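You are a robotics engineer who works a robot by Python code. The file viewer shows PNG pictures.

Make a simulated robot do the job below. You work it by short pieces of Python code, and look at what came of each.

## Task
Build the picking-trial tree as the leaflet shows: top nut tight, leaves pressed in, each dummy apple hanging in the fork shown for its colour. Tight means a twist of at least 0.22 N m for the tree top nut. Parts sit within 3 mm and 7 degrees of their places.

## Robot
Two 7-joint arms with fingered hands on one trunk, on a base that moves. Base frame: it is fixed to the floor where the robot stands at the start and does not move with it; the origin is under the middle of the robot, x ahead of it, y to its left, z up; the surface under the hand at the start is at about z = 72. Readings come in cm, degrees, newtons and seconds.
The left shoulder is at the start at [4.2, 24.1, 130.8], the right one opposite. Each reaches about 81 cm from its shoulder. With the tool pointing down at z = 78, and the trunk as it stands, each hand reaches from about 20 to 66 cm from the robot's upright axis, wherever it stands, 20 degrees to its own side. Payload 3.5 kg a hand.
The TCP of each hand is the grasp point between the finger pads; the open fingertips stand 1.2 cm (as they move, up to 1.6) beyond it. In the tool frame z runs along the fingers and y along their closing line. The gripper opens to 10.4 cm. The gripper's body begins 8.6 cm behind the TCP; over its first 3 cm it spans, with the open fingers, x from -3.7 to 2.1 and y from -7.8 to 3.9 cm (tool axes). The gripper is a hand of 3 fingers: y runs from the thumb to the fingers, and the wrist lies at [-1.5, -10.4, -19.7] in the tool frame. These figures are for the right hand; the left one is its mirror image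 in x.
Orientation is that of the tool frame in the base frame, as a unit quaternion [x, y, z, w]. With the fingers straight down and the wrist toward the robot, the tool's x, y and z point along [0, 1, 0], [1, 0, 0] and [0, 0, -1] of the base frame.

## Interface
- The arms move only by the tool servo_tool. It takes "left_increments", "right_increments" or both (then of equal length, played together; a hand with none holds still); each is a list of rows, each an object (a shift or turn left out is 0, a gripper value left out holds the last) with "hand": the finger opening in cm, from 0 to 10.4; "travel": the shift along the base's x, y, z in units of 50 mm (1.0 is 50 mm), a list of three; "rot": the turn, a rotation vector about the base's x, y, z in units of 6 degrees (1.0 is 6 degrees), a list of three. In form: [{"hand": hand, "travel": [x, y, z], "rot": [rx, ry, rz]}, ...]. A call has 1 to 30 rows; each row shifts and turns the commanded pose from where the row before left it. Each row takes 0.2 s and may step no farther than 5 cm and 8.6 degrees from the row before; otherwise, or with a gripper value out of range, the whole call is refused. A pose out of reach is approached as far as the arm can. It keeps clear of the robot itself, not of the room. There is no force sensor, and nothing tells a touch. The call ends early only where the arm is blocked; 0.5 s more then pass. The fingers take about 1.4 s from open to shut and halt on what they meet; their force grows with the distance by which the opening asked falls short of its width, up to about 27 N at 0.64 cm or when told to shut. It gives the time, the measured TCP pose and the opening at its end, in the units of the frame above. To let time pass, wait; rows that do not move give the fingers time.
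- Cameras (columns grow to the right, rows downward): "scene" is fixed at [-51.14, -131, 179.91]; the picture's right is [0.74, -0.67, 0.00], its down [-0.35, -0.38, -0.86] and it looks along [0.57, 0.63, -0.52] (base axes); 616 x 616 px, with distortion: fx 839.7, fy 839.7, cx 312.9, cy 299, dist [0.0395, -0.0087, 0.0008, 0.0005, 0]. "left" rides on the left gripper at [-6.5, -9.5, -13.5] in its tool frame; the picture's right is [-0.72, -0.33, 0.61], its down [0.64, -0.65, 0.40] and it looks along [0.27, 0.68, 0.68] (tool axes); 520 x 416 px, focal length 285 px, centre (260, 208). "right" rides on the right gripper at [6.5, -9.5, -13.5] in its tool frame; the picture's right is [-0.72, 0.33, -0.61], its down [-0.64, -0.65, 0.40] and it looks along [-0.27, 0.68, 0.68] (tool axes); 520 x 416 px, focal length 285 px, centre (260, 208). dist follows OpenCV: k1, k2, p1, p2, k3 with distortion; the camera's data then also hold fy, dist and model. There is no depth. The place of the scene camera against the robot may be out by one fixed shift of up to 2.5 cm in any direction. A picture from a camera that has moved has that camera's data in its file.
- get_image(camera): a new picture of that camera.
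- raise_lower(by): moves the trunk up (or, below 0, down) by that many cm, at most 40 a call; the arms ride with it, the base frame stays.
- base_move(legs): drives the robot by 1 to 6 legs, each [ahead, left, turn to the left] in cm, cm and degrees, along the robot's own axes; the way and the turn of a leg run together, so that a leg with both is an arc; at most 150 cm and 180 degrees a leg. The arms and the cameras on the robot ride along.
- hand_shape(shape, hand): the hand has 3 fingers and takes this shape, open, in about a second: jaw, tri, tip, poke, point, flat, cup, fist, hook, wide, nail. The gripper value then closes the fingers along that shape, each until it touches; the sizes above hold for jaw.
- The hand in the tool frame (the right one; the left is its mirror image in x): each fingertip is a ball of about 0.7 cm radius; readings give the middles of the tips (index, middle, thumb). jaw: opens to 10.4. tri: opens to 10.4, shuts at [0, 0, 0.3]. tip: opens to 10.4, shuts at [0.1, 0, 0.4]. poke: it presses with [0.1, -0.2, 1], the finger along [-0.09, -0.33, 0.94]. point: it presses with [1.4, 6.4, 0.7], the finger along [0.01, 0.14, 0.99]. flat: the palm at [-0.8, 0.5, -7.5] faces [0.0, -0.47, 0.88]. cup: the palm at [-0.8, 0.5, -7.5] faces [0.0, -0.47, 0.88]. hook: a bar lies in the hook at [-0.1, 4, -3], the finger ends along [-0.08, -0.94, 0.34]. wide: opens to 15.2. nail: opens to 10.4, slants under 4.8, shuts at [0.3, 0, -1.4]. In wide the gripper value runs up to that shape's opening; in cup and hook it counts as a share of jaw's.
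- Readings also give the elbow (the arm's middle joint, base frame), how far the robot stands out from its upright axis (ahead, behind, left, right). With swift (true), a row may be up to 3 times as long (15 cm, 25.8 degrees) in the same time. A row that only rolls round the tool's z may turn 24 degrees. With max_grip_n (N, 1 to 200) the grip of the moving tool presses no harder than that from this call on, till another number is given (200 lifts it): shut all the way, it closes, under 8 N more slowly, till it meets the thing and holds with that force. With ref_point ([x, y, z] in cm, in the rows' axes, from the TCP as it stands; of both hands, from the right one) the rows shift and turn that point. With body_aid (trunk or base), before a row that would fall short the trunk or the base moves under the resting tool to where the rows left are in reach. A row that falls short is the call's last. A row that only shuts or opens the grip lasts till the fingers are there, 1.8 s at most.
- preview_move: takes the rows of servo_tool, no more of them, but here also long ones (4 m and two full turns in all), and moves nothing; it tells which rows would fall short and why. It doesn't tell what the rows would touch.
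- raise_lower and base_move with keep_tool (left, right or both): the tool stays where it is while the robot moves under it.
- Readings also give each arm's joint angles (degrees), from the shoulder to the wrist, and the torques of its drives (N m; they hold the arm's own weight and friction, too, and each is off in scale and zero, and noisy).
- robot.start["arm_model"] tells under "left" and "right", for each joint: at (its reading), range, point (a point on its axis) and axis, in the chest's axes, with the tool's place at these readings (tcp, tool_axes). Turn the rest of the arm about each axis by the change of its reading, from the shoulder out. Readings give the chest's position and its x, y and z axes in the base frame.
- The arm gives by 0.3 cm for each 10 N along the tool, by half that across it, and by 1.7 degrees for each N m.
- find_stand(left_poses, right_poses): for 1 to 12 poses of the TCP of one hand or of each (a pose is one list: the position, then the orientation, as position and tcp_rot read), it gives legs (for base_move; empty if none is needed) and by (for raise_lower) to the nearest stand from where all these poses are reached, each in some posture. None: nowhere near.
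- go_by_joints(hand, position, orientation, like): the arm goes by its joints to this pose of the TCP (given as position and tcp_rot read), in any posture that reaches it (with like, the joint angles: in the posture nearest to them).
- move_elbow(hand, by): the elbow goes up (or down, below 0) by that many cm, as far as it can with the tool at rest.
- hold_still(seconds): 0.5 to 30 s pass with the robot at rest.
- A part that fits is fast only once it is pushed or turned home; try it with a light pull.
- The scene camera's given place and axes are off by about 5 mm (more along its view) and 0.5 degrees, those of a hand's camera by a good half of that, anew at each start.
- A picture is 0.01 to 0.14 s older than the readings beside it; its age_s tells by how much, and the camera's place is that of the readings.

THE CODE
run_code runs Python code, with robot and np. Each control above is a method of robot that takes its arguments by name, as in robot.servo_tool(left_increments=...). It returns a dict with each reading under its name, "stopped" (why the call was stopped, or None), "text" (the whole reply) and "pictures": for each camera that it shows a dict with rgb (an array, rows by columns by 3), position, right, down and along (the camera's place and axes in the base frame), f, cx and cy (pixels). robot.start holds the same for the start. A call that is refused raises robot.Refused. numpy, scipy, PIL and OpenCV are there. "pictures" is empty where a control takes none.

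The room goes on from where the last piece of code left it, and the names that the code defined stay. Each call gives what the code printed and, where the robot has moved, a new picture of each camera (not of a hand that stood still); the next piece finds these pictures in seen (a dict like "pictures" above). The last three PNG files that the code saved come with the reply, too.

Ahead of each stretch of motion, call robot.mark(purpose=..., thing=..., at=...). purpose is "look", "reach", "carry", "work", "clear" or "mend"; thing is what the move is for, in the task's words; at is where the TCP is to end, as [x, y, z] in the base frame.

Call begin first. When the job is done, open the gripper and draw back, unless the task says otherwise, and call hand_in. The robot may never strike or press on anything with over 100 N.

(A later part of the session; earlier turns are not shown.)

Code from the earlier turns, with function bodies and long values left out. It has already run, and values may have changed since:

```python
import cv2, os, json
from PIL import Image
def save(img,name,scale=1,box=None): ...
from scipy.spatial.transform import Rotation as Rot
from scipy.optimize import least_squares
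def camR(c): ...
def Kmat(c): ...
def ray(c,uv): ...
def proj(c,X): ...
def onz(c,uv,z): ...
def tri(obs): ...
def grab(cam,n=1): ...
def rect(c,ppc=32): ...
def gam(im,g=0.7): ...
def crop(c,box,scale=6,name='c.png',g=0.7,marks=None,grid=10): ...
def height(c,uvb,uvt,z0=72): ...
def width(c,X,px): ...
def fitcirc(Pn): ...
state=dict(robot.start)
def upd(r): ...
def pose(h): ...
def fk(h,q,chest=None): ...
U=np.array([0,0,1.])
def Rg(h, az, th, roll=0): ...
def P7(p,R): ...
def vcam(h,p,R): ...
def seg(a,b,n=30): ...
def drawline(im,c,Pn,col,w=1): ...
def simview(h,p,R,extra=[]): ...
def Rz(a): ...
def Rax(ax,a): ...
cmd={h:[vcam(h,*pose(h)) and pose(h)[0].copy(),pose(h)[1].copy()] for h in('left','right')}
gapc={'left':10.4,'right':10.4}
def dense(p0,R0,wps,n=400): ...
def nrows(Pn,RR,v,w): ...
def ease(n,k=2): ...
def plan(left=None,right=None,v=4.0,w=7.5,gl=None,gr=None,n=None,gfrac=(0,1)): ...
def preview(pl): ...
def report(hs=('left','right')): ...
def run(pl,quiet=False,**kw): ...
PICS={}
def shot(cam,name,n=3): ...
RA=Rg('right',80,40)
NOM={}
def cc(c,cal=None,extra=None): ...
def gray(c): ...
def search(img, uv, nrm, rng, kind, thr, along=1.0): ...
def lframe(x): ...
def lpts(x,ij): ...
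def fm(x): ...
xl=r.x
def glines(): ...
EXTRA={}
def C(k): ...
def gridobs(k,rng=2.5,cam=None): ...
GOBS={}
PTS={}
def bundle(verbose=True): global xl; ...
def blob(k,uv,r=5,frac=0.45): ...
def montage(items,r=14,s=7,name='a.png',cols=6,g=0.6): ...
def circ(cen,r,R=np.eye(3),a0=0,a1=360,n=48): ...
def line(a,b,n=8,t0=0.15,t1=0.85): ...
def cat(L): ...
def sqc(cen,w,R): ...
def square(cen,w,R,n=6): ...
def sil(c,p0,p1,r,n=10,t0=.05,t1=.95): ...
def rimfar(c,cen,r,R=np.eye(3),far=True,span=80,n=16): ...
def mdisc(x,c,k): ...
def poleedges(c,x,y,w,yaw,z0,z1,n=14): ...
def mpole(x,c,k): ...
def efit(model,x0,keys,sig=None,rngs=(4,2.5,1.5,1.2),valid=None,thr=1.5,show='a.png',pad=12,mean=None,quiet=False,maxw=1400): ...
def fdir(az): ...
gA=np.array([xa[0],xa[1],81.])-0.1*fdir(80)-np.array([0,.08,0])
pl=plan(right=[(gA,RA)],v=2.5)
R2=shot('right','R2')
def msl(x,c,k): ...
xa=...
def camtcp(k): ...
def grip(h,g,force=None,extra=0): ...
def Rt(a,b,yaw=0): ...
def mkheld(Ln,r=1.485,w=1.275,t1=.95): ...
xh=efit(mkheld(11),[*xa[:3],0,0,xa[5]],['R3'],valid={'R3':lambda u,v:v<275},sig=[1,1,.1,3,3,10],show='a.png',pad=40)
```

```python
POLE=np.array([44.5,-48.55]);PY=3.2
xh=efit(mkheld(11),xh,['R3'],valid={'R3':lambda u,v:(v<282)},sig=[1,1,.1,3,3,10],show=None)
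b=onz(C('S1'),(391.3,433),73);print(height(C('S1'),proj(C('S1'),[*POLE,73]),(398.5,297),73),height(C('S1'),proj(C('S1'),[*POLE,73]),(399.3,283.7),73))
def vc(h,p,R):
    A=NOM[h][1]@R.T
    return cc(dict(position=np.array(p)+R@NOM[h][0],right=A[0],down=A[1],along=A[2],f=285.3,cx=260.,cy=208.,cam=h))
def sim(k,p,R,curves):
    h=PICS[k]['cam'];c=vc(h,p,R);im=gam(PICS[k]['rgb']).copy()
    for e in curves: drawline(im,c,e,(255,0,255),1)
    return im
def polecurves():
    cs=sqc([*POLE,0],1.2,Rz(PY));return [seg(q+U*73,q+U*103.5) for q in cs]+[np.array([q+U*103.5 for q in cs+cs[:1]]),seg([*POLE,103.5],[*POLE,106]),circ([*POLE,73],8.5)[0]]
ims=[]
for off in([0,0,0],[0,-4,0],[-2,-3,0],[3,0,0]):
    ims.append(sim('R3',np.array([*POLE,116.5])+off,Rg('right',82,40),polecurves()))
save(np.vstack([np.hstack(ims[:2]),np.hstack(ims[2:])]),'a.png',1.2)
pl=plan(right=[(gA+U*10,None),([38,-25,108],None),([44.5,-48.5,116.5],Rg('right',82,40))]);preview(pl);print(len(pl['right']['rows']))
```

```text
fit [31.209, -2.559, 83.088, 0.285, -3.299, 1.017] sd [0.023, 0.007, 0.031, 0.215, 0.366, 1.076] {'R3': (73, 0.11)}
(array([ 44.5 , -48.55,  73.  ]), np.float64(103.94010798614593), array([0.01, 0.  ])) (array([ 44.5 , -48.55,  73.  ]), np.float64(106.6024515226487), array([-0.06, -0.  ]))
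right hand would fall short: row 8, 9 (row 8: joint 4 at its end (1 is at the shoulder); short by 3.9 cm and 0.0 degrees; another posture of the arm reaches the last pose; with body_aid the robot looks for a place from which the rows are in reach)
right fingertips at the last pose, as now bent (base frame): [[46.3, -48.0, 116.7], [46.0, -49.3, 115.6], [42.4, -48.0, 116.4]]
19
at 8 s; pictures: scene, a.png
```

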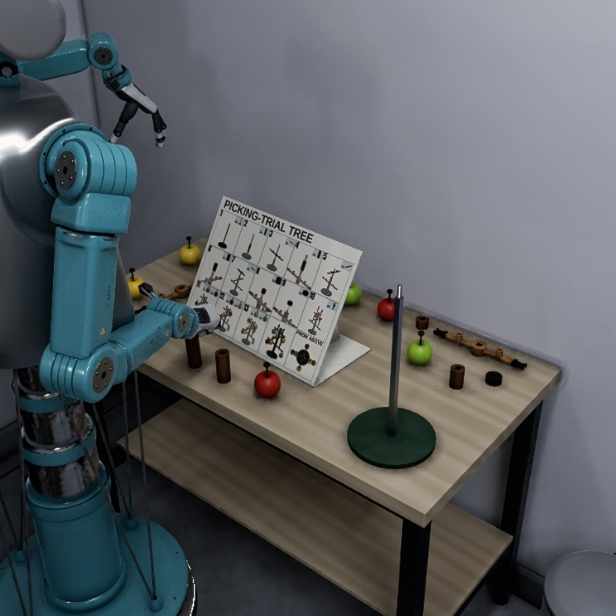

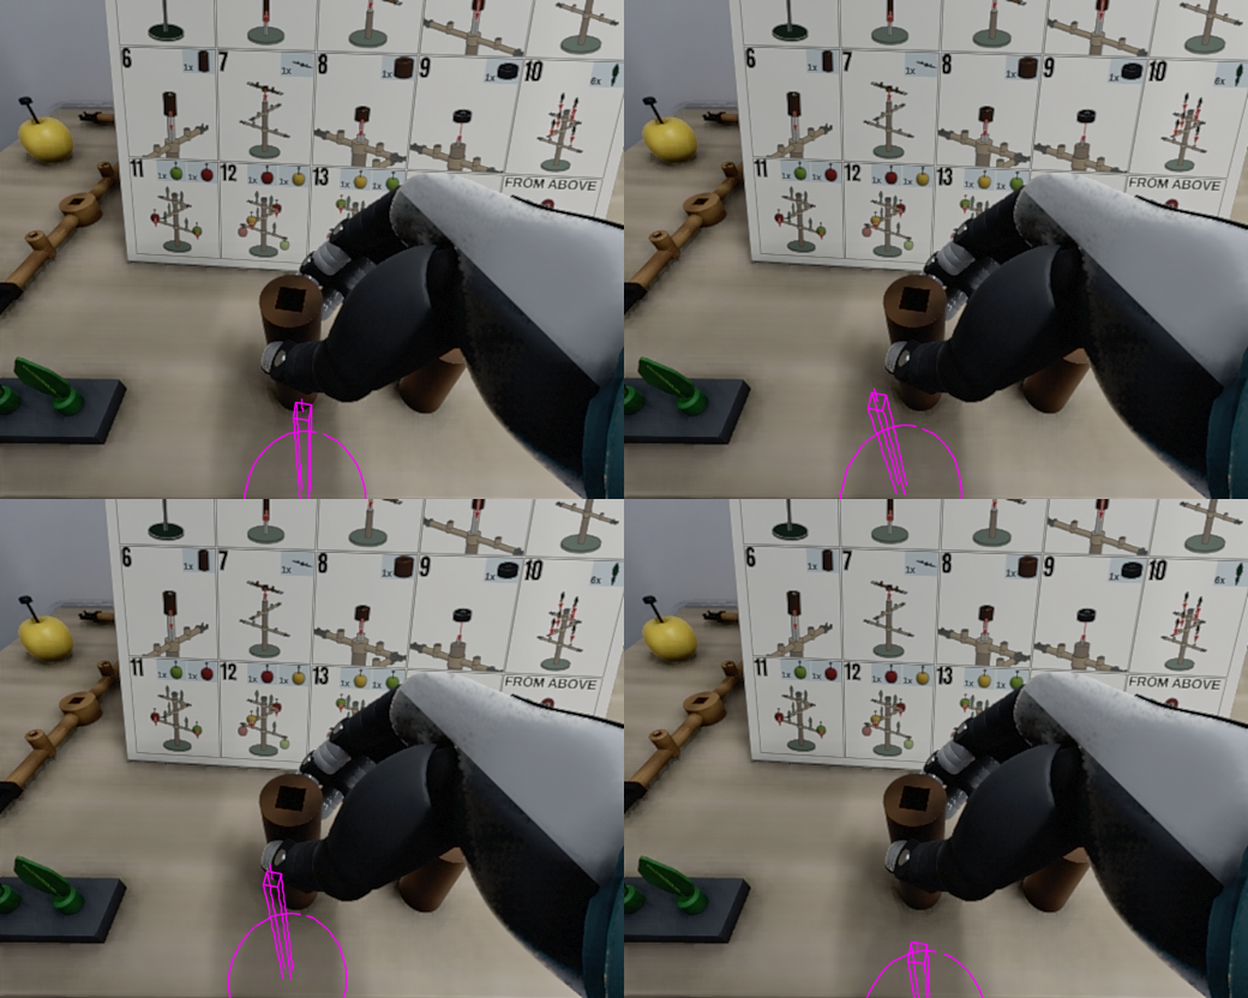

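```python
Rcor=Rz(PY-xh[5])@Rt(xh[3],xh[4]).T
RH=Rcor@RA
hov=np.array([46.7,-47.3,116.8])
for via in ([(gA+[0.5,0,9.5],None),([43,-22,99],None),([46.5,-38,112],RH),(hov,RH)],[(gA+[0.5,0,9.5],None),([45,-20,97],None),([48,-37,110],RH),(hov,RH)]):
    pl=plan(right=via);r=preview(pl);print(len(pl['right']['rows']))
    if 'every row' in r['text']: break
print(pl['right']['P'])
```

```text
every row is in reach
right fingertips at the last pose, as now bent (base frame): [[48.5, -46.8, 116.9], [48.1, -48.1, 115.8], [44.5, -46.8, 116.8]]
19
[[ 31.8   -2.81  81.  ]
 [ 31.81  -2.81  82.28]
 [ 31.87  -2.81  84.84]
 [ 32.1   -2.81  88.67]
 [ 32.99  -3.53  92.17]
 [ 34.91  -6.36  93.86]
 [ 36.84  -9.5   94.91]
 [ 38.7  -12.75  95.78]
 [ 40.45 -16.04  96.68]
 [ 42.01 -19.37  97.77]
 [ 43.2  -22.63  99.38]
 [ 44.12 -25.64 101.57]
 [ 44.93 -28.47 104.04]
 [ 45.62 -31.25 106.59]
 [ 46.14 -34.1  109.11]
 [ 46.46 -37.13 111.43]
 [ 46.58 -40.41 113.42]
 [ 46.67 -43.81 115.2 ]
 [ 46.7  -46.13 116.28]
 [ 46.7  -47.3  116.8 ]]
at 8 s; pictures: scene
```

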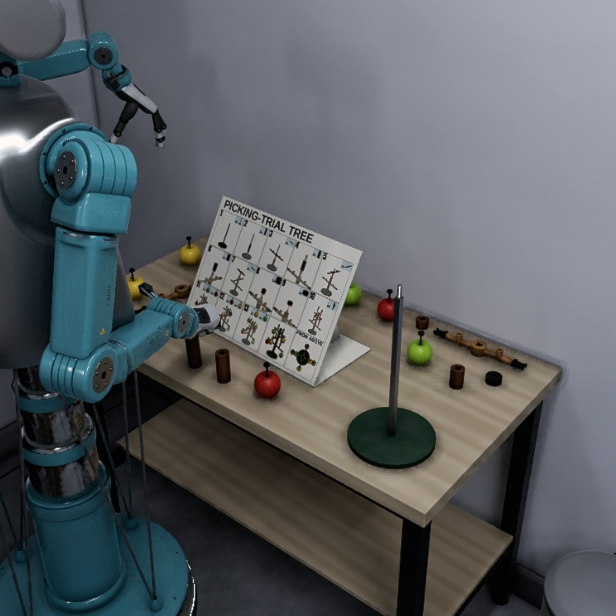

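```python
robot.mark(purpose='carry',thing='longest trunk sleeve',at=[44.5,-48.5,82.2])
r=run(pl)
R4=shot('right','R4');S4=shot('scene','S4')
crop(R4,(190,210,330,416),5,'a.png');crop(S4,(340,190,460,330),7,'b.png')
```

```text
right read [ 46.68 -47.41 116.91] read-cmd [-0.02 -0.11  0.11] rot err [-0.2  -0.31  0.  ] gap 2.08 q [22.2, 67.3, 10.2, 83.5, 95.7, -77.7, 15.4] elbow [10.3, -52.19, 121.17]
at 12 s; pictures: scene, right, a.png, b.png
```

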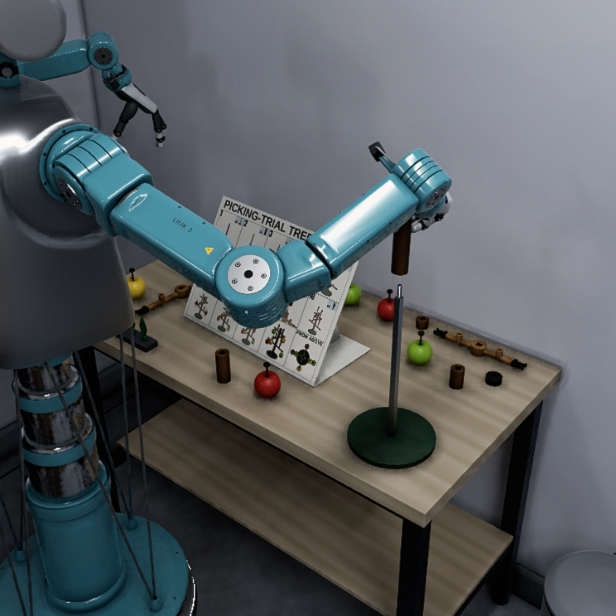

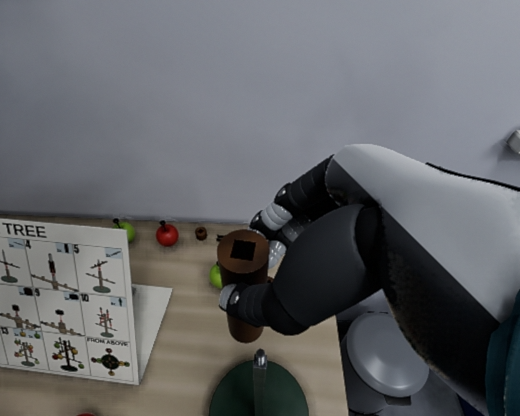

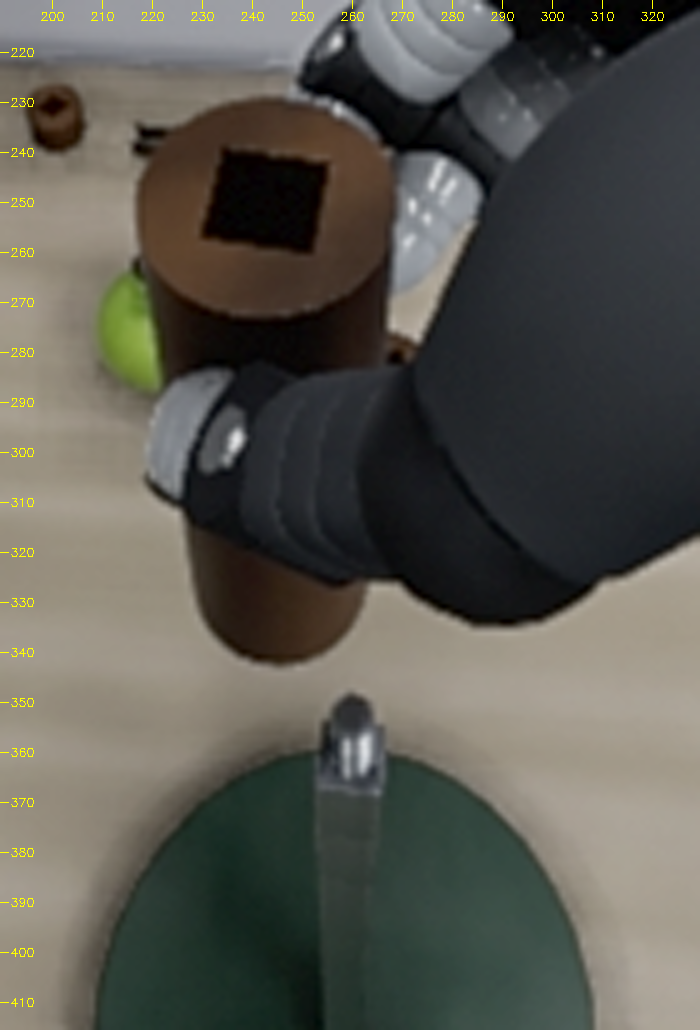

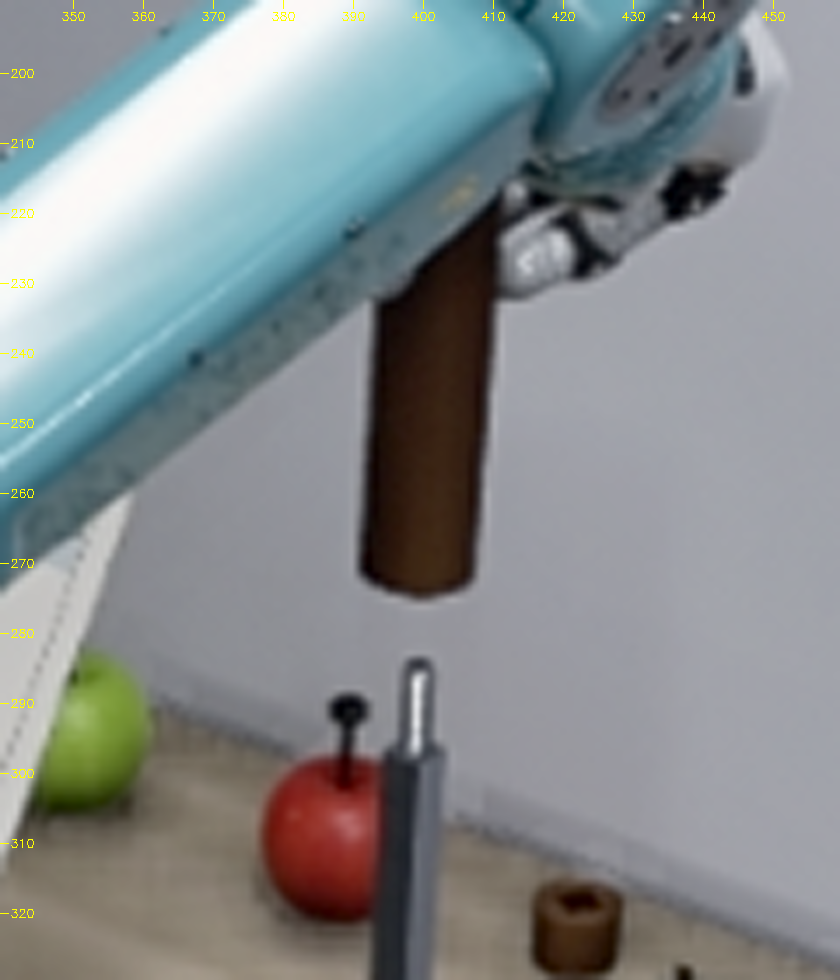

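```python
GOBS['R4']=gridobs('R4',2.5);bundle(False);GOBS['R4']=gridobs('R4',1.2)
PTS['slD']={'obs':{'S1':blob('S1',(422,318.3),3),'R4':blob('R4',(200.3,230.3),2.5)}}
PTS['red2']={'obs':{'S1':np.array([388.9,290.7]),'R4':blob('R4',(163,223),2.5)}}
bundle()
montage([(k,u,n_) for n_ in('slD','red2') for k,u in PTS[n_]['obs'].items()],name='c.png')
def mpole2(x,c,k):
    # x,y,w,yaw,ztop
    cs=sqc([x[0],x[1],0],x[2],Rz(x[3]));d=np.array([np.linalg.norm((q-c['position'])[:2]) for q in cs]);o=np.argsort(d)
    if k[0]=='S': L=[poleedges(c,x[0],x[1],x[2],x[3],80,x[4]-1,20)]
    elif k=='R0': L=[poleedges(c,x[0],x[1],x[2],x[3],83,96)]
    else:
        L=[line(cs[i]+U*88,cs[i]+U*(x[4]-.5),14,0,1) for i in(1,2)]+[line(cs[1]+U*x[4],cs[2]+U*x[4],5,.2,.8)]
    return cat(L)
xp=efit(mpole2,[44.5,-48.55,1.2,3.2,103.9],['S4','R0','R4'],valid={'R0':lambda u,v:(u>328)&(u<388)},rngs=(2,1.5,1),show='a.png')
```

```text
leaflet [54.65 15.71 95.8  -1.64  1.51 -0.87  8.04  8.75]
left [ 0.21 -0.03  0.08 -0.31 -0.13 -0.54] sd [0.08 0.1  0.11 0.08 0.09 0.07]
right [ 0.13  0.02 -0.39  0.27 -0.04 -0.03] sd [0.08 0.09 0.12 0.09 0.06 0.06]
scene [-0.63  0.7   1.   -0.09 -0.53 -0.69] sd [0.32 0.37 0.28 0.12 0.09 0.08]
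  L0 [ 0.04 -0.02  0.01  0.01 -0.01  0.01]
  L1 [-0.03  0.02 -0.01 -0.01  0.01 -0.02]
  R0 [-0.01 -0.   -0.04 -0.02 -0.02  0.01]
  R1 [-0.02  0.04  0.04  0.02  0.06  0.03]
  R2 [ 0.05 -0.03 -0.03 -0.01 -0.02 -0.01]
  R4 [-0.02 -0.01  0.01  0.01 -0.01 -0.04]
{'R0': (188, 0.3), 'R1': (261, 0.71), 'L0': (275, 0.41), 'S1': (226, 0.27), 'L1': (60, 0.43), 'R2': (147, 0.67), 'R4': (158, 0.3), 'redknob': (4, 0.29), 'greenknob': (6, 0.34), 'yelknob': (6, 0.24), 'hubM': (6, 0.36), 'slC': (6, 0.35), 'yel2': (4, 0.61), 'slA': (4, 0.3), 'TR': (4, 0.38), 'BR': (4, 0.36), 'slD': (4, 0.23), 'red2': (4, 0.09), 'prior': (19, 0.96), 'noise': (36, 0.63)}
redknob [ 36.22 -21.52  79.66]
greenknob [ 67.98 -35.3   79.52]
yelknob [58.22 35.97 79.56]
hubM [46.83 24.02 74.13]
slC [ 67.26 -46.16  76.38]
yel2 [37.91 31.28 79.57]
slA [31.8  -2.53 82.95]
TR [ 59.77 -25.25  98.39]
BR [ 44.67 -26.47  72.43]
slD [ 79.64 -26.14  73.85]
red2 [ 76.31 -18.45  79.36]
fit [44.447, -48.609, 1.18, 4.104, 104.234] sd [0.008, 0.009, 0.009, 0.805, 0.067] {'S4': (60, 0.17), 'R0': (24, 0.09), 'R4': (27, 0.16)}
at 12 s; pictures: c.png, a.png
```

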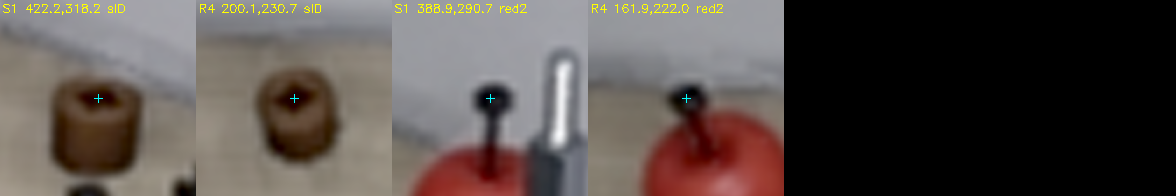

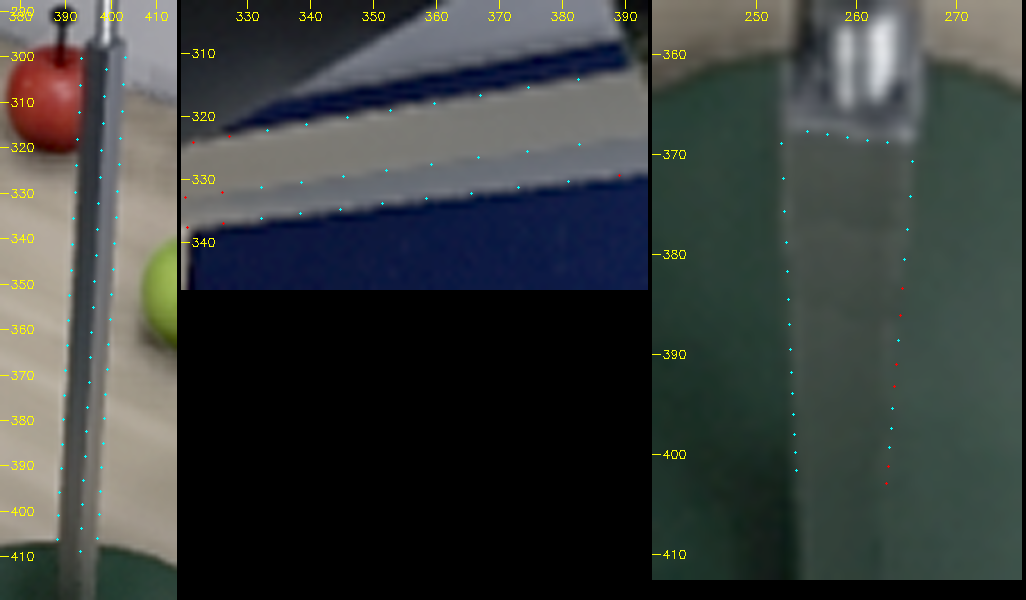

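```python
def mksl(r=1.487,w=1.275):
    def m(x,c,k):
        # bottom centre, tilt a,b, yaw, length
        R=Rt(x[3],x[4],x[5]);b=np.array(x[:3]);t=b+x[6]*R[:,2];L=[sil(c,t,b,r,n=20,t0=.03,t1=.97),rimfar(c,b,r,R,far=False,span=70,n=14)]
        if k[0]!='S': L+=[square(t,w,R),circ(t,r,R,n=40)]
        return cat(L)
    return m
def inhand(k,p,R):
    pt,Rr=tcpof(k);return Rr.T@(p-pt),Rr.T@R
def tcpof(k):
    c=PICS[k];h=c['cam'];c2=cc(c,{h:np.zeros(6)},EXTRA.get(k));R=camR(c2).T@NOM[h][1];return c2['position']-R@NOM[h][0],R
Rs_=Rt(*xh[3:6]);ih=inhand('R3',xh[:3]-11*Rs_[:,2],Rs_)
def fromhand(k,ih):
    pt,Rr=tcpof(k);return pt+Rr@ih[0],Rr@ih[1]
def par(R):
    z=R[:,2];ax=np.cross(U,z);s=np.linalg.norm(ax);v=np.degrees(ax/s*np.arcsin(s)) if s>1e-9 else np.zeros(3)
    Ry=Rot.from_rotvec(np.radians(v)).as_matrix().T@R;return [v[0],v[1],np.degrees(np.arctan2(Ry[1,0],Ry[0,0]))]
p,R=fromhand('R4',ih);print(p,par(R))
vR=lambda u,v:((v<282)&~((u>255)&(v<245)))|((v>316)&(u<240))|(v>327)
xs=efit(mksl(),[*p,*par(R),11],['R4','S4'],valid={'R4':vR,'S4':lambda u,v:v>235},sig=[1,1,1,3,3,10,.1],show='a.png')
xs1=efit(mksl(),xs,['R4'],valid={'R4':vR},sig=[1,1,1,3,3,10,.01],mean=[*xs[:6],11],show=None,rngs=(1.5,1.2))
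def mdisc(x,c,k): return circ([x[0],x[1],x[2]],x[3],n=120)
xd=efit(mdisc,[44.5,-48.5,72.9,8.5],['S4','R4','R0'],valid={'R0':lambda u,v:((v<300)&(u<255)&(u>228))|((v>385)&(u>238))|((u>285)&(v>345)),'R4':lambda u,v:(u<250)|(u>269)},show='b.png',rngs=(2,1.5,1))
```

```text
[ 46.21 -47.18 107.88] [np.float64(0.048577628861839826), np.float64(-0.3896946102089502), np.float64(3.170850825962846)]
fit [46.054, -47.059, 107.87, 0.815, 0.136, 2.53, 10.951] sd [0.012, 0.01, 0.025, 0.06, 0.1, 1.017, 0.032] {'R4': (87, 0.08), 'S4': (39, 0.08)}
fit [46.073, -47.053, 107.808, 0.826, 0.079, 2.524, 11.0] sd [0.013, 0.01, 0.031, 0.057, 0.073, 1.016, 0.01] {'R4': (87, 0.08)}
fit [44.461, -48.555, 73.187, 8.501] sd [0.009, 0.008, 0.011, 0.006] {'S4': (108, 0.14), 'R4': (51, 0.09), 'R0': (47, 0.15)}
at 12 s; pictures: a.png, b.png
```

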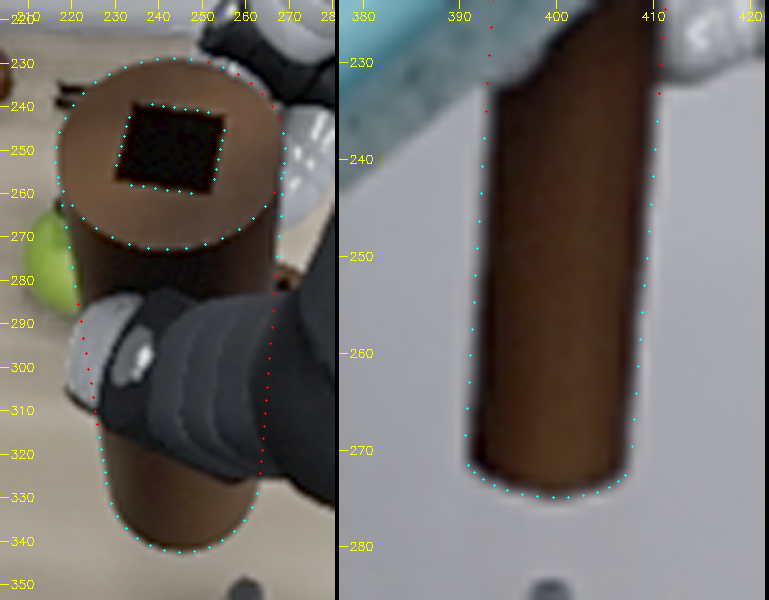

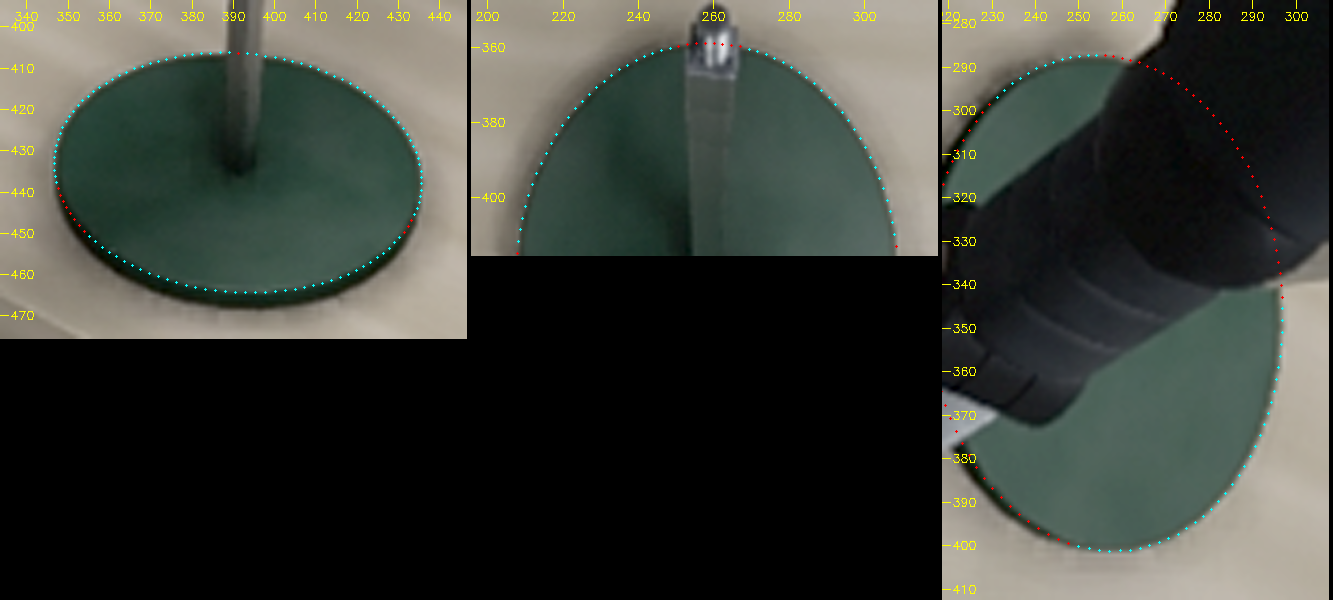

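```python
POLE=np.array([44.455,-48.595]);PY=3.8;ZB=73.19;ZS=104.05
def tgt(h,cur,new,base=None):
    p0,R0=base or cmd[h];D=new[1]@cur[1].T
    return (np.array(new[0])+D@(p0-np.array(cur[0])),D@R0)
cur=(np.array([46.06,-47.056,107.85]),Rt(0.82,0.1,2.5))
w1=tgt('right',cur,([*POLE,107.3],Rz(PY)))
r=run(plan(right=[w1],v=1.5))
R5=shot('right','R5');S5=shot('scene','S5')
xs=efit(mksl(),[*POLE,107.3,0,0,PY,11],['R5','S5'],valid={'R5':lambda u,v:vR(u,v)&((v<335)|(np.abs(u-250)>9)),'S5':lambda u,v:v>240},sig=[1,1,1,3,3,10,.03],show='a.png',rngs=(2.5,1.5,1.2))
xp5=efit(mpole2,[*POLE,1.19,PY,ZS],['S5','R5'],rngs=(2,1.5,1),sig=[1,1,.02,1,.05],show='b.png')
```

```text
right read [ 45.01 -48.8  116.34] read-cmd [-0.07 -0.1   0.09] rot err [ 0.07  0.38 -0.15] gap 2.08 q [17.7, 68.0, 15.0, 82.3, 97.2, -79.8, 11.7] elbow [9.37, -52.33, 121.33]
fit [44.357, -48.572, 107.336, 0.834, 0.466, 4.024, 10.989] sd [0.018, 0.015, 0.025, 0.078, 0.097, 1.056, 0.023] {'R5': (72, 0.14), 'S5': (40, 0.21)}
fit [44.446, -48.625, 1.158, 4.429, 104.053] sd [0.018, 0.014, 0.01, 0.761, 0.046] {'S5': (60, 0.13), 'R5': (27, 0.1)}
at 13 s; pictures: scene, right, a.png, b.png
```

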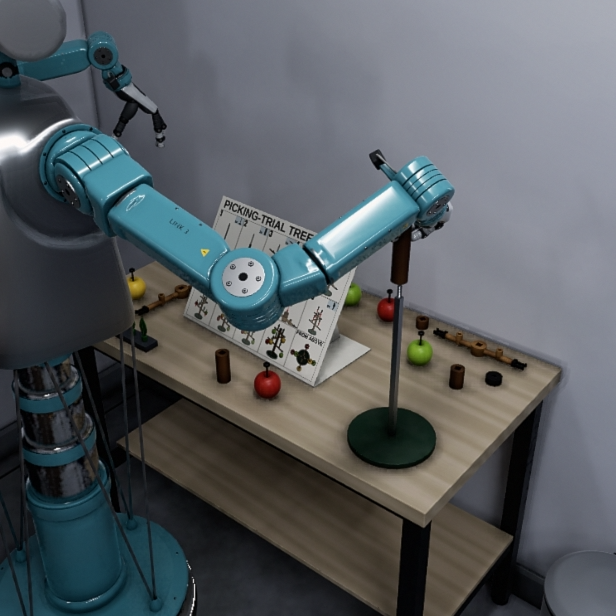

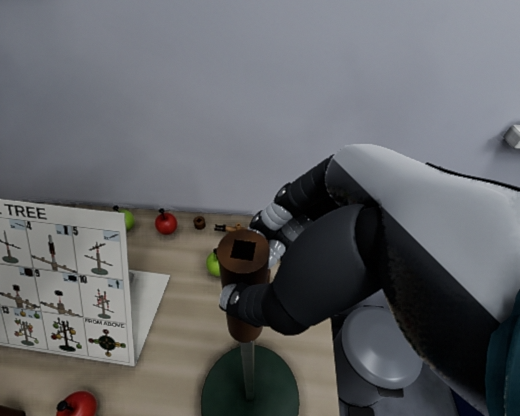

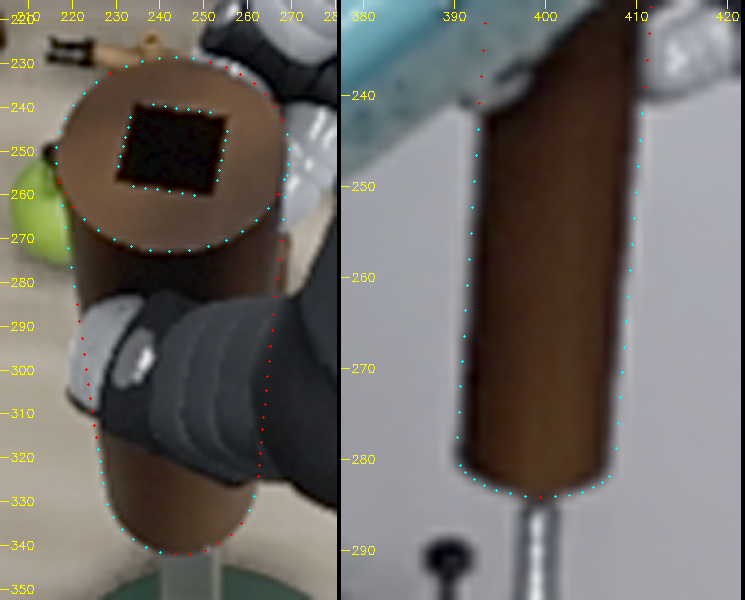

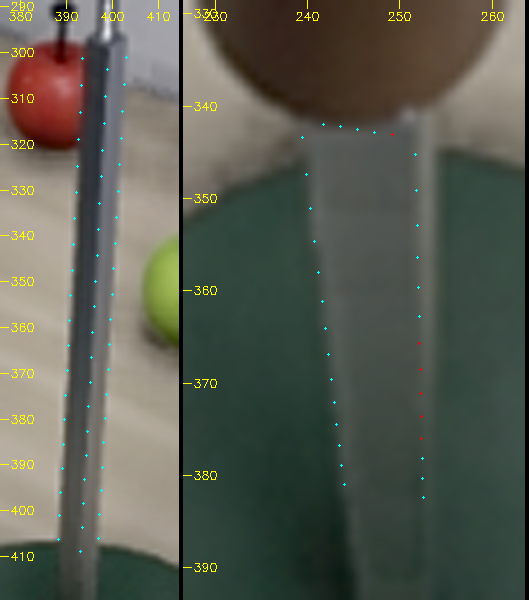

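```python
DISC=np.array([44.461,-48.555,73.187,8.501])
def locate(k,discvalid=None,grid=True,sig=(0.06,0.1),rngs=(3,1.5,1.2),more=None,quiet=False):
    e=EXTRA.get(k,np.zeros(6)).copy();img=PICS[k]['rgb'].astype(np.float32)
    for rng in rngs:
        c=cc(PICS[k],extra=e);O=[]
        if grid:
            o=gridobs(k,rng,c)
            if len(o['q'])>15: O.append((lpts(xl,o['ij']),o['q'],o['n']))
        cur=[]
        if discvalid is not None: cur.append((circ(DISC[:3],DISC[3],n=120),discvalid))
        if more: cur+=more(c)
        for (A,B),vf in cur:
            ua=proj(c,A);t=proj(c,B)-ua;t/=np.linalg.norm(t,axis=1)[:,None];n=np.c_[-t[:,1],t[:,0]]
            q,ok,m=search(img,ua,n,rng,'edge',3,along=.7);ok&=vf(ua[:,0],ua[:,1])&((A-c['position'])@c['along']>3);O.append((A[ok],q[ok],n[ok]))
        def f(e):
            c=cc(PICS[k],extra=e);d=np.concatenate([((proj(c,A)-q)*n).sum(1) for A,q,n in O if len(A)])
            return np.r_[d/.4/(1+(d/.5)**2)**.3,e/np.r_[[sig[0]]*3,[sig[1]]*3]]
        r=least_squares(f,e);e=r.x
    EXTRA[k]=e
    if not quiet: print('locate',k,e.round(3),[len(o[0]) for o in O],'med',np.median(np.abs(r.fun[:-6])*.4).round(2))
locate('R5',lambda u,v:(u<236)|(u>258))
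xs=efit(mksl(),xs,['R5','S5'],valid={'R5':lambda u,v:vR(u,v)&((v<335)|(np.abs(u-247)>9)),'S5':lambda u,v:v>243},sig=[1,1,1,3,3,10,.03],show=None,rngs=(1.5,1.2))
p,R=fromhand('R5',inhand('R4',*cur));print(p,par(R))
for k in('R4','R5'):
    p,R=tcpof(k);c=PICS[k];print(k,p-c['cmd'][0],np.degrees(Rot.from_matrix(R@c['cmd'][1].T).as_rotvec()))
xp5=efit(mpole2,[*POLE,1.19,PY,ZS],['S5','R5'],rngs=(1.5,1),valid={'R5':lambda u,v:v>344},sig=[1,1,.02,1,.05],show=None)
```

```text
locate R5 [-0.06  0.01 -0.03  0.04 -0.08 -0.01] [160, 60] med 0.07
fit [44.329, -48.56, 107.336, 0.706, 0.477, 3.969, 10.979] sd [0.016, 0.012, 0.024, 0.064, 0.093, 1.043, 0.023] {'R5': (74, 0.12), 'S5': (39, 0.12)}
[ 44.31 -48.63 107.31] [np.float64(0.22123931977278977), np.float64(0.6585243869457689), np.float64(3.7252237539388564)]
R4 [-0.09 -0.15  0.1 ] [-0.13 -0.45 -0.12]
R5 [-0.13 -0.22  0.1 ] [ 0.1   0.21 -0.18]
fit [44.487, -48.59, 1.162, 4.334, 104.05] sd [0.028, 0.019, 0.01, 0.773, 0.05] {'S5': (60, 0.14), 'R5': (23, 0.05)}
at 13 s; pictures: none, as the robot has not moved
```

```python
cur=(xs[:3].copy(),Rt(*xs[3:6]))
w1=tgt('right',cur,([*POLE,106.9],Rz(PY)));w2=tgt('right',cur,([*POLE,104.6],Rz(PY)))
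r=run(plan(right=[w1,w2],v=0.9))
R6=shot('right','R6');S6=shot('scene','S6')
locate('R6',lambda u,v:(u<236)|(u>258))
xs=efit(mksl(),[*POLE,104.6,0,0,PY,11],['R6','S6'],valid={'R6':lambda u,v:vR(u,v)&((v<335)|(np.abs(u-247)>9)),'S6':lambda u,v:v>258},sig=[1,1,1,3,3,10,.03],show='a.png',rngs=(2.5,1.5,1.2))
xp5=efit(mpole2,[*POLE,1.19,PY,ZS],['S6','R6'],rngs=(1.5,1),valid={'R6':lambda u,v:v>346,'S6':lambda u,v:v>303},sig=[1,1,.02,1,.05],show=None)
print(state['right_joint torques'],inhand('R6',xs[:3],np.eye(3))[0],inhand('R5',*cur)[0])
```

```text
right read [ 45.14 -48.61 113.63] read-cmd [0.01 0.01 0.11] rot err [0.18 0.04 0.  ] gap 2.08 q [13.7, 65.2, 16.9, 83.2, 95.3, -77.3, 9.5] elbow [9.18, -51.76, 119.45]
locate R6 [-0.03  0.05  0.04  0.11 -0.04 -0.07] [144, 60] med 0.07
fit [44.591, -48.414, 104.532, 0.019, -0.096, 4.079, 11.004] sd [0.016, 0.012, 0.025, 0.065, 0.094, 1.026, 0.023] {'R6': (78, 0.11), 'S6': (37, 0.17)}
fit [44.549, -48.538, 1.162, 4.265, 104.05] sd [0.03, 0.021, 0.011, 0.784, 0.05] {'S6': (58, 0.14), 'R6': (15, 0.11)}
[5.86, 14.68, 4.2, 1.76, 0.35, 0.49, 0.04] [-5.42 -0.14  7.31] [-5.39 -0.15  7.26]
at 14 s; pictures: scene, right, a.png
```

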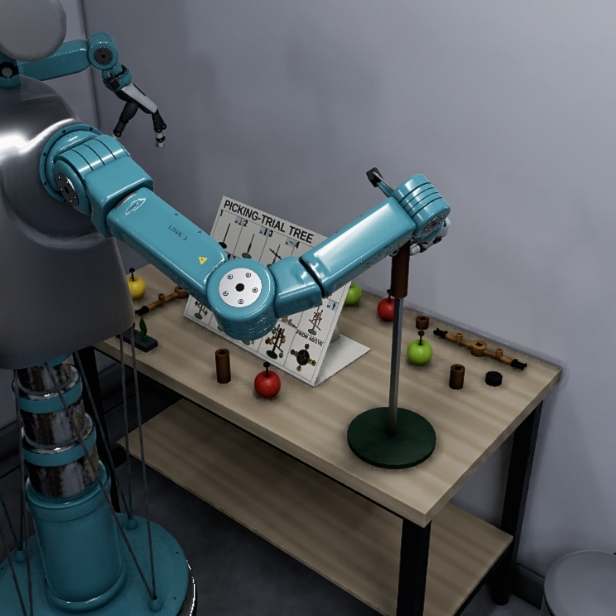

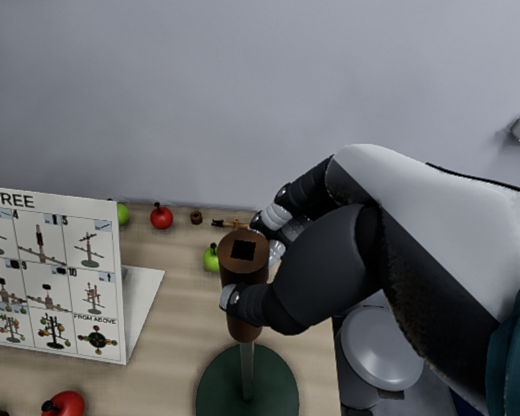

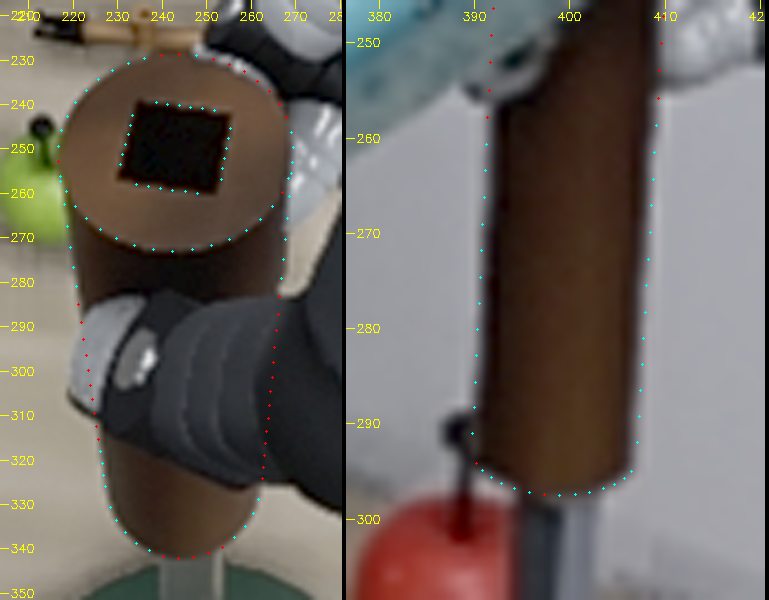

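```python
p0,R0_=cmd['right'];d=np.array([-0.07,-0.15,0])
r=run(plan(right=[(p0+d+[0,0,-0.25],R0_),(p0+d+[0,0,-0.95],R0_)],v=0.4))
R7=shot('right','R7');S7=shot('scene','S7')
locate('R7',lambda u,v:(u<236)|(u>258))
xs=efit(mksl(),[*POLE,103.7,0,0,PY,11],['R7','S7'],valid={'R7':lambda u,v:vR(u,v)&((v<335)|(np.abs(u-247)>9)),'S7':lambda u,v:v>262},sig=[1,1,1,3,3,10,.03],show='a.png',rngs=(2.5,1.5,1.2))
xp5=efit(mpole2,[*POLE,1.19,PY,ZS],['S7','R7'],rngs=(1.5,1),valid={'R7':lambda u,v:v>346,'S7':lambda u,v:v>306},sig=[1,1,.02,1,.05],show=None)
print(state['right_joint torques'],inhand('R7',xs[:3],np.eye(3))[0])
```

```text
right read [ 45.11 -48.78 112.81] read-cmd [ 0.05 -0.01  0.24] rot err [ 0.2  -0.14  0.02] gap 2.05 q [12.6, 64.4, 17.5, 82.9, 95.0, -77.0, 8.3] elbow [8.94, -51.79, 119.03]
locate R7 [-0.04  0.01 -0.    0.04 -0.02 -0.01] [150, 61] med 0.08
fit [44.563, -48.525, 103.691, 0.26, -0.403, 3.77, 11.002] sd [0.018, 0.013, 0.025, 0.07, 0.098, 1.063, 0.023] {'R7': (81, 0.12), 'S7': (38, 0.2)}
fit [44.532, -48.554, 1.156, 4.087, 104.05] sd [0.028, 0.018, 0.01, 0.784, 0.05] {'S7': (57, 0.12), 'R7': (19, 0.08)}
[5.33, 14.42, 3.95, 1.89, 0.29, 0.43, 0.02] [-5.33 -0.1   7.34]
at 16 s; pictures: scene, right, a.png
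```

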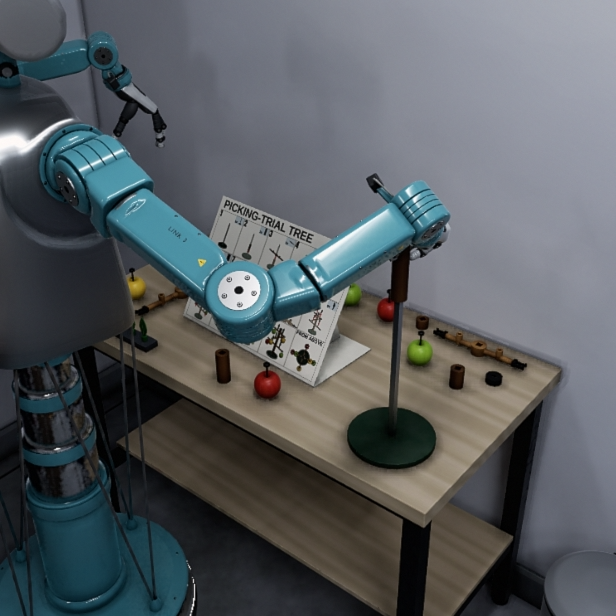

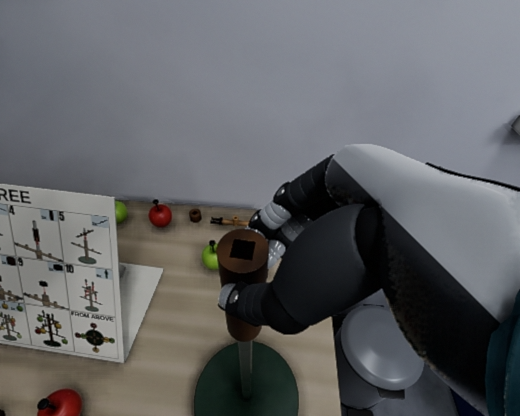

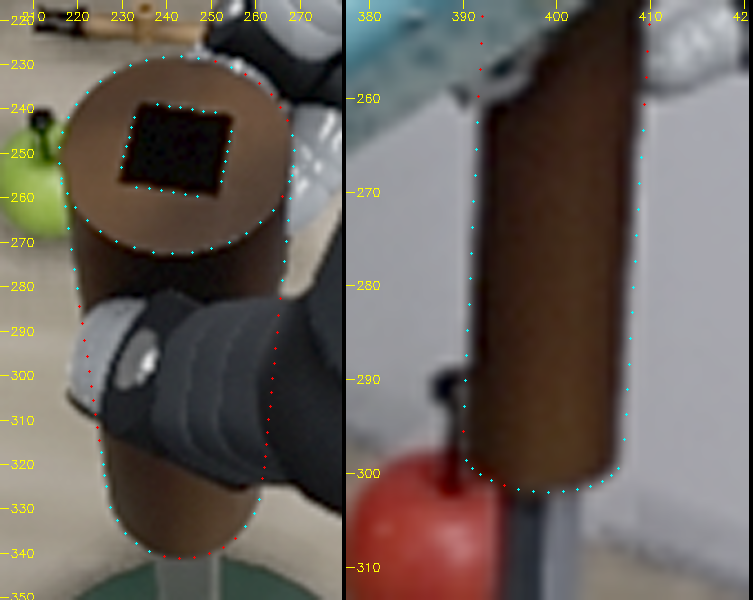

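```python
def heldcheck(k,ks,x,vS,show=None):
    locate(k,lambda u,v:(u<232)|(u>260),quiet=True)
    x=efit(mksl(),x,[k,ks],valid={k:lambda u,v:vR(u,v)&((v<335)|(np.abs(u-247)>9)),ks:lambda u,v:v>vS},sig=[1,1,1,3,3,10,.03],show=show,rngs=(3,1.5,1.2))
    print('torques',state['right_joint torques'],'in hand',inhand(k,x[:3],np.eye(3))[0]);return x
p0,R0_=cmd['right']
r=run(plan(right=[(p0+[-0.03,0,-0.6],R0_)],v=0.4))
R8=shot('right','R8');S8=shot('scene','S8')
xs=heldcheck('R8','S8',[*xs[:2],103.3,*xs[3:]],266,'a.png')
```

```text
right read [ 45.08 -48.84 112.07] read-cmd [ 0.05 -0.07  0.1 ] rot err [0.19 0.2  0.06] gap 2.05 q [12.0, 63.9, 17.7, 82.7, 94.7, -76.6, 7.7] elbow [8.52, -51.4, 118.62]
fit [44.583, -48.539, 103.013, 0.414, -0.829, 4.47, 11.004] sd [0.018, 0.013, 0.025, 0.071, 0.098, 1.045, 0.023] {'R8': (81, 0.12), 'S8': (37, 0.22)}
torques [5.56, 14.61, 4.29, 1.55, 0.37, 0.35, -0.01] in hand [-5.31 -0.02  7.38]
at 16 s; pictures: scene, right, a.png
```

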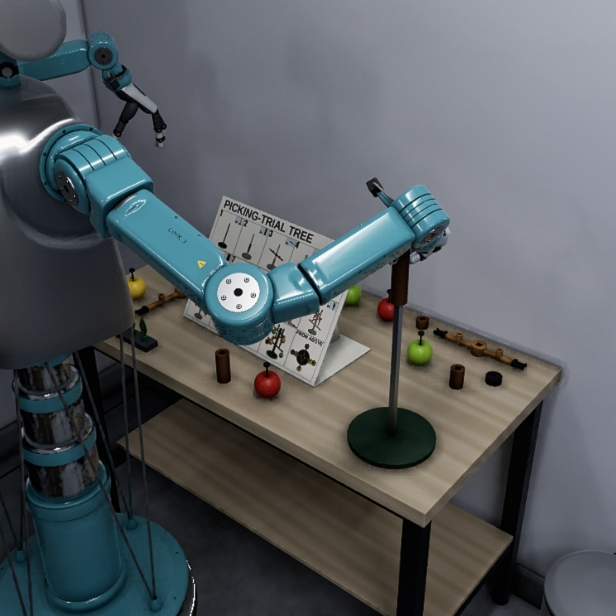

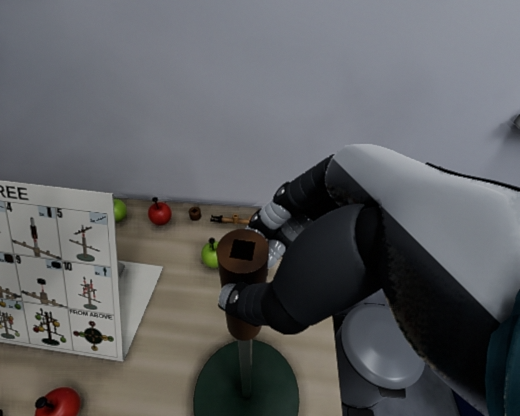

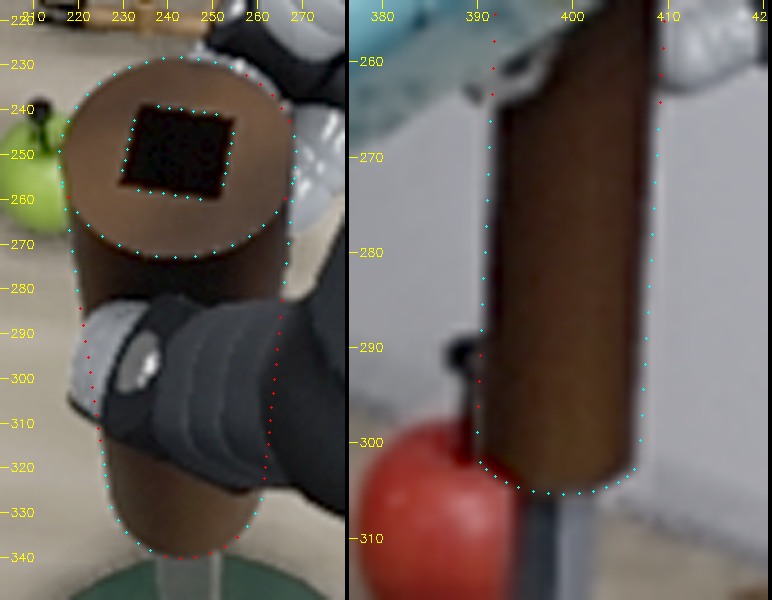

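```python
p0,R0_=cmd['right'];dz=xs[2]-ZB-0.1
pl=plan(right=[(p0+[0.09,0.05,-3],R0_),(p0+[0.07,0.03,-dz],R0_)],v=2.5);r=preview(pl);print(pl['right']['P'][:,2])
```

```text
every row is in reach
right fingertips at the last pose, as now bent (base frame): [[46.8, -48.2, 82.4], [46.6, -49.6, 81.3], [42.9, -48.3, 82.2]]
[111.97 111.15 109.5  107.02 104.55 102.07  99.59  97.11  94.64  92.16  89.68  87.21  84.73  83.08  82.25]
at 16 s; pictures: scene
```

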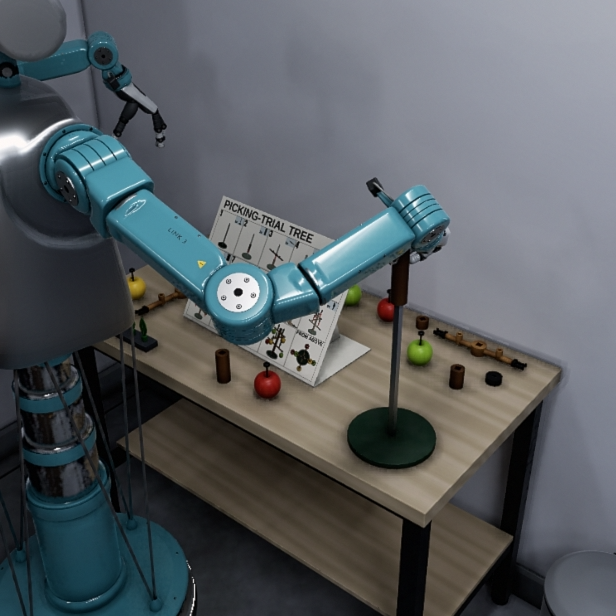

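```python
r=run(plan(right=[(p0+[0.09,0.05,-3],R0_),(p0+[0.08,0.04,-20],R0_)],v=2.0))
R9=shot('right','R9');S9=shot('scene','S9')
xd=efit(mdisc,DISC,['S9'],sig=[1,1,.001,.001],rngs=(2,1.5,1),show=None)
xd=efit(mdisc,DISC,['S4'],sig=[1,1,.001,.001],rngs=(2,1.5,1),show=None)
crop(R9,(170,100,330,416),3,'a.png');print(state['right_joint torques'])
```

```text
right read [ 45.06 -48.76  92.19] read-cmd [-0.05 -0.03  0.22] rot err [ 0.26 -0.09  0.13] gap 1.98 q [12.5, 46.9, 10.5, 61.6, 89.4, -65.8, -18.9] elbow [10.01, -46.37, 111.4]
fit [44.469, -48.563, 73.187, 8.501] sd [0.014, 0.012, 0.001, 0.001] {'S9': (109, 0.17)}
fit [44.472, -48.56, 73.187, 8.501] sd [0.014, 0.012, 0.001, 0.001] {'S4': (109, 0.14)}
[5.5, 12.66, 2.98, 2.45, 0.43, 0.01, 0.08]
at 19 s; pictures: scene, right, a.png
```

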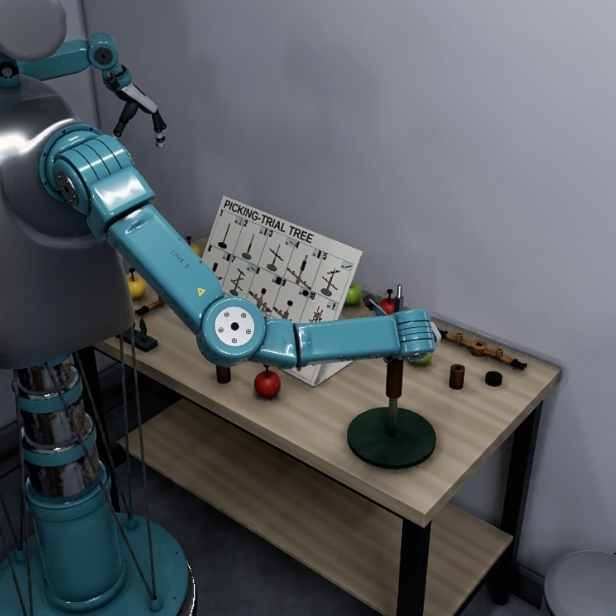

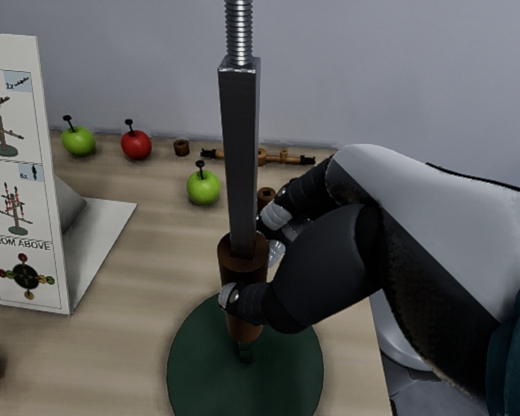

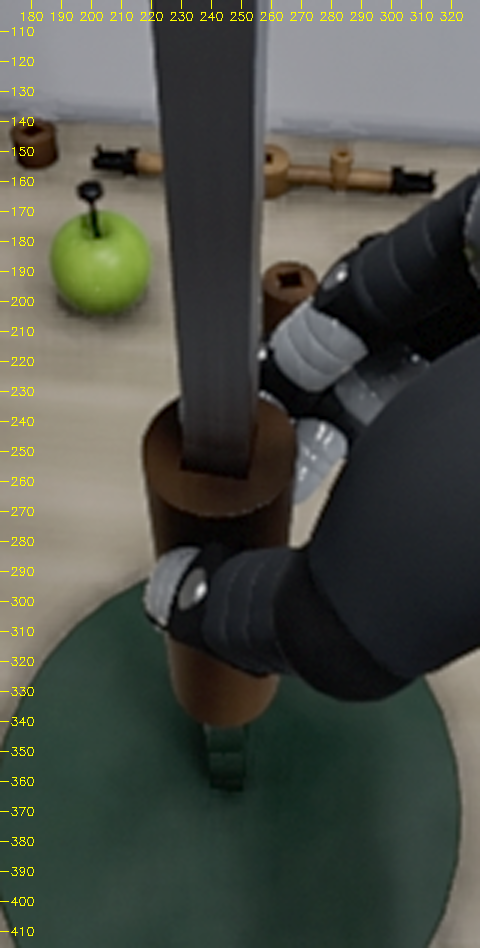

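```python
r=run(plan(right=[(p0+[0.08,0.03,-dz-0.15],R0_)],v=1.8))
R10=shot('right','R10');S10=shot('scene','S10')
crop(R9,(205,0,275,90),10,'a.png',g=.8);crop(R10,(150,180,350,416),3,'b.png');print(state['right_joint torques'])
crop(S10,(340,340,450,480),5,'c.png')
```

```text
right read [ 45.16 -48.73  82.52] read-cmd [0.05 0.01 0.42] rot err [ 0.01 -0.31  0.05] gap 1.98 q [29.1, 39.1, 7.1, 25.9, 88.8, -63.8, -46.4] elbow [16.65, -43.48, 111.16]
[5.28, 8.6, 0.3, 1.35, -0.24, 0.15, -0.08]
at 21 s; pictures: scene, right, a.png, b.png, c.png
```

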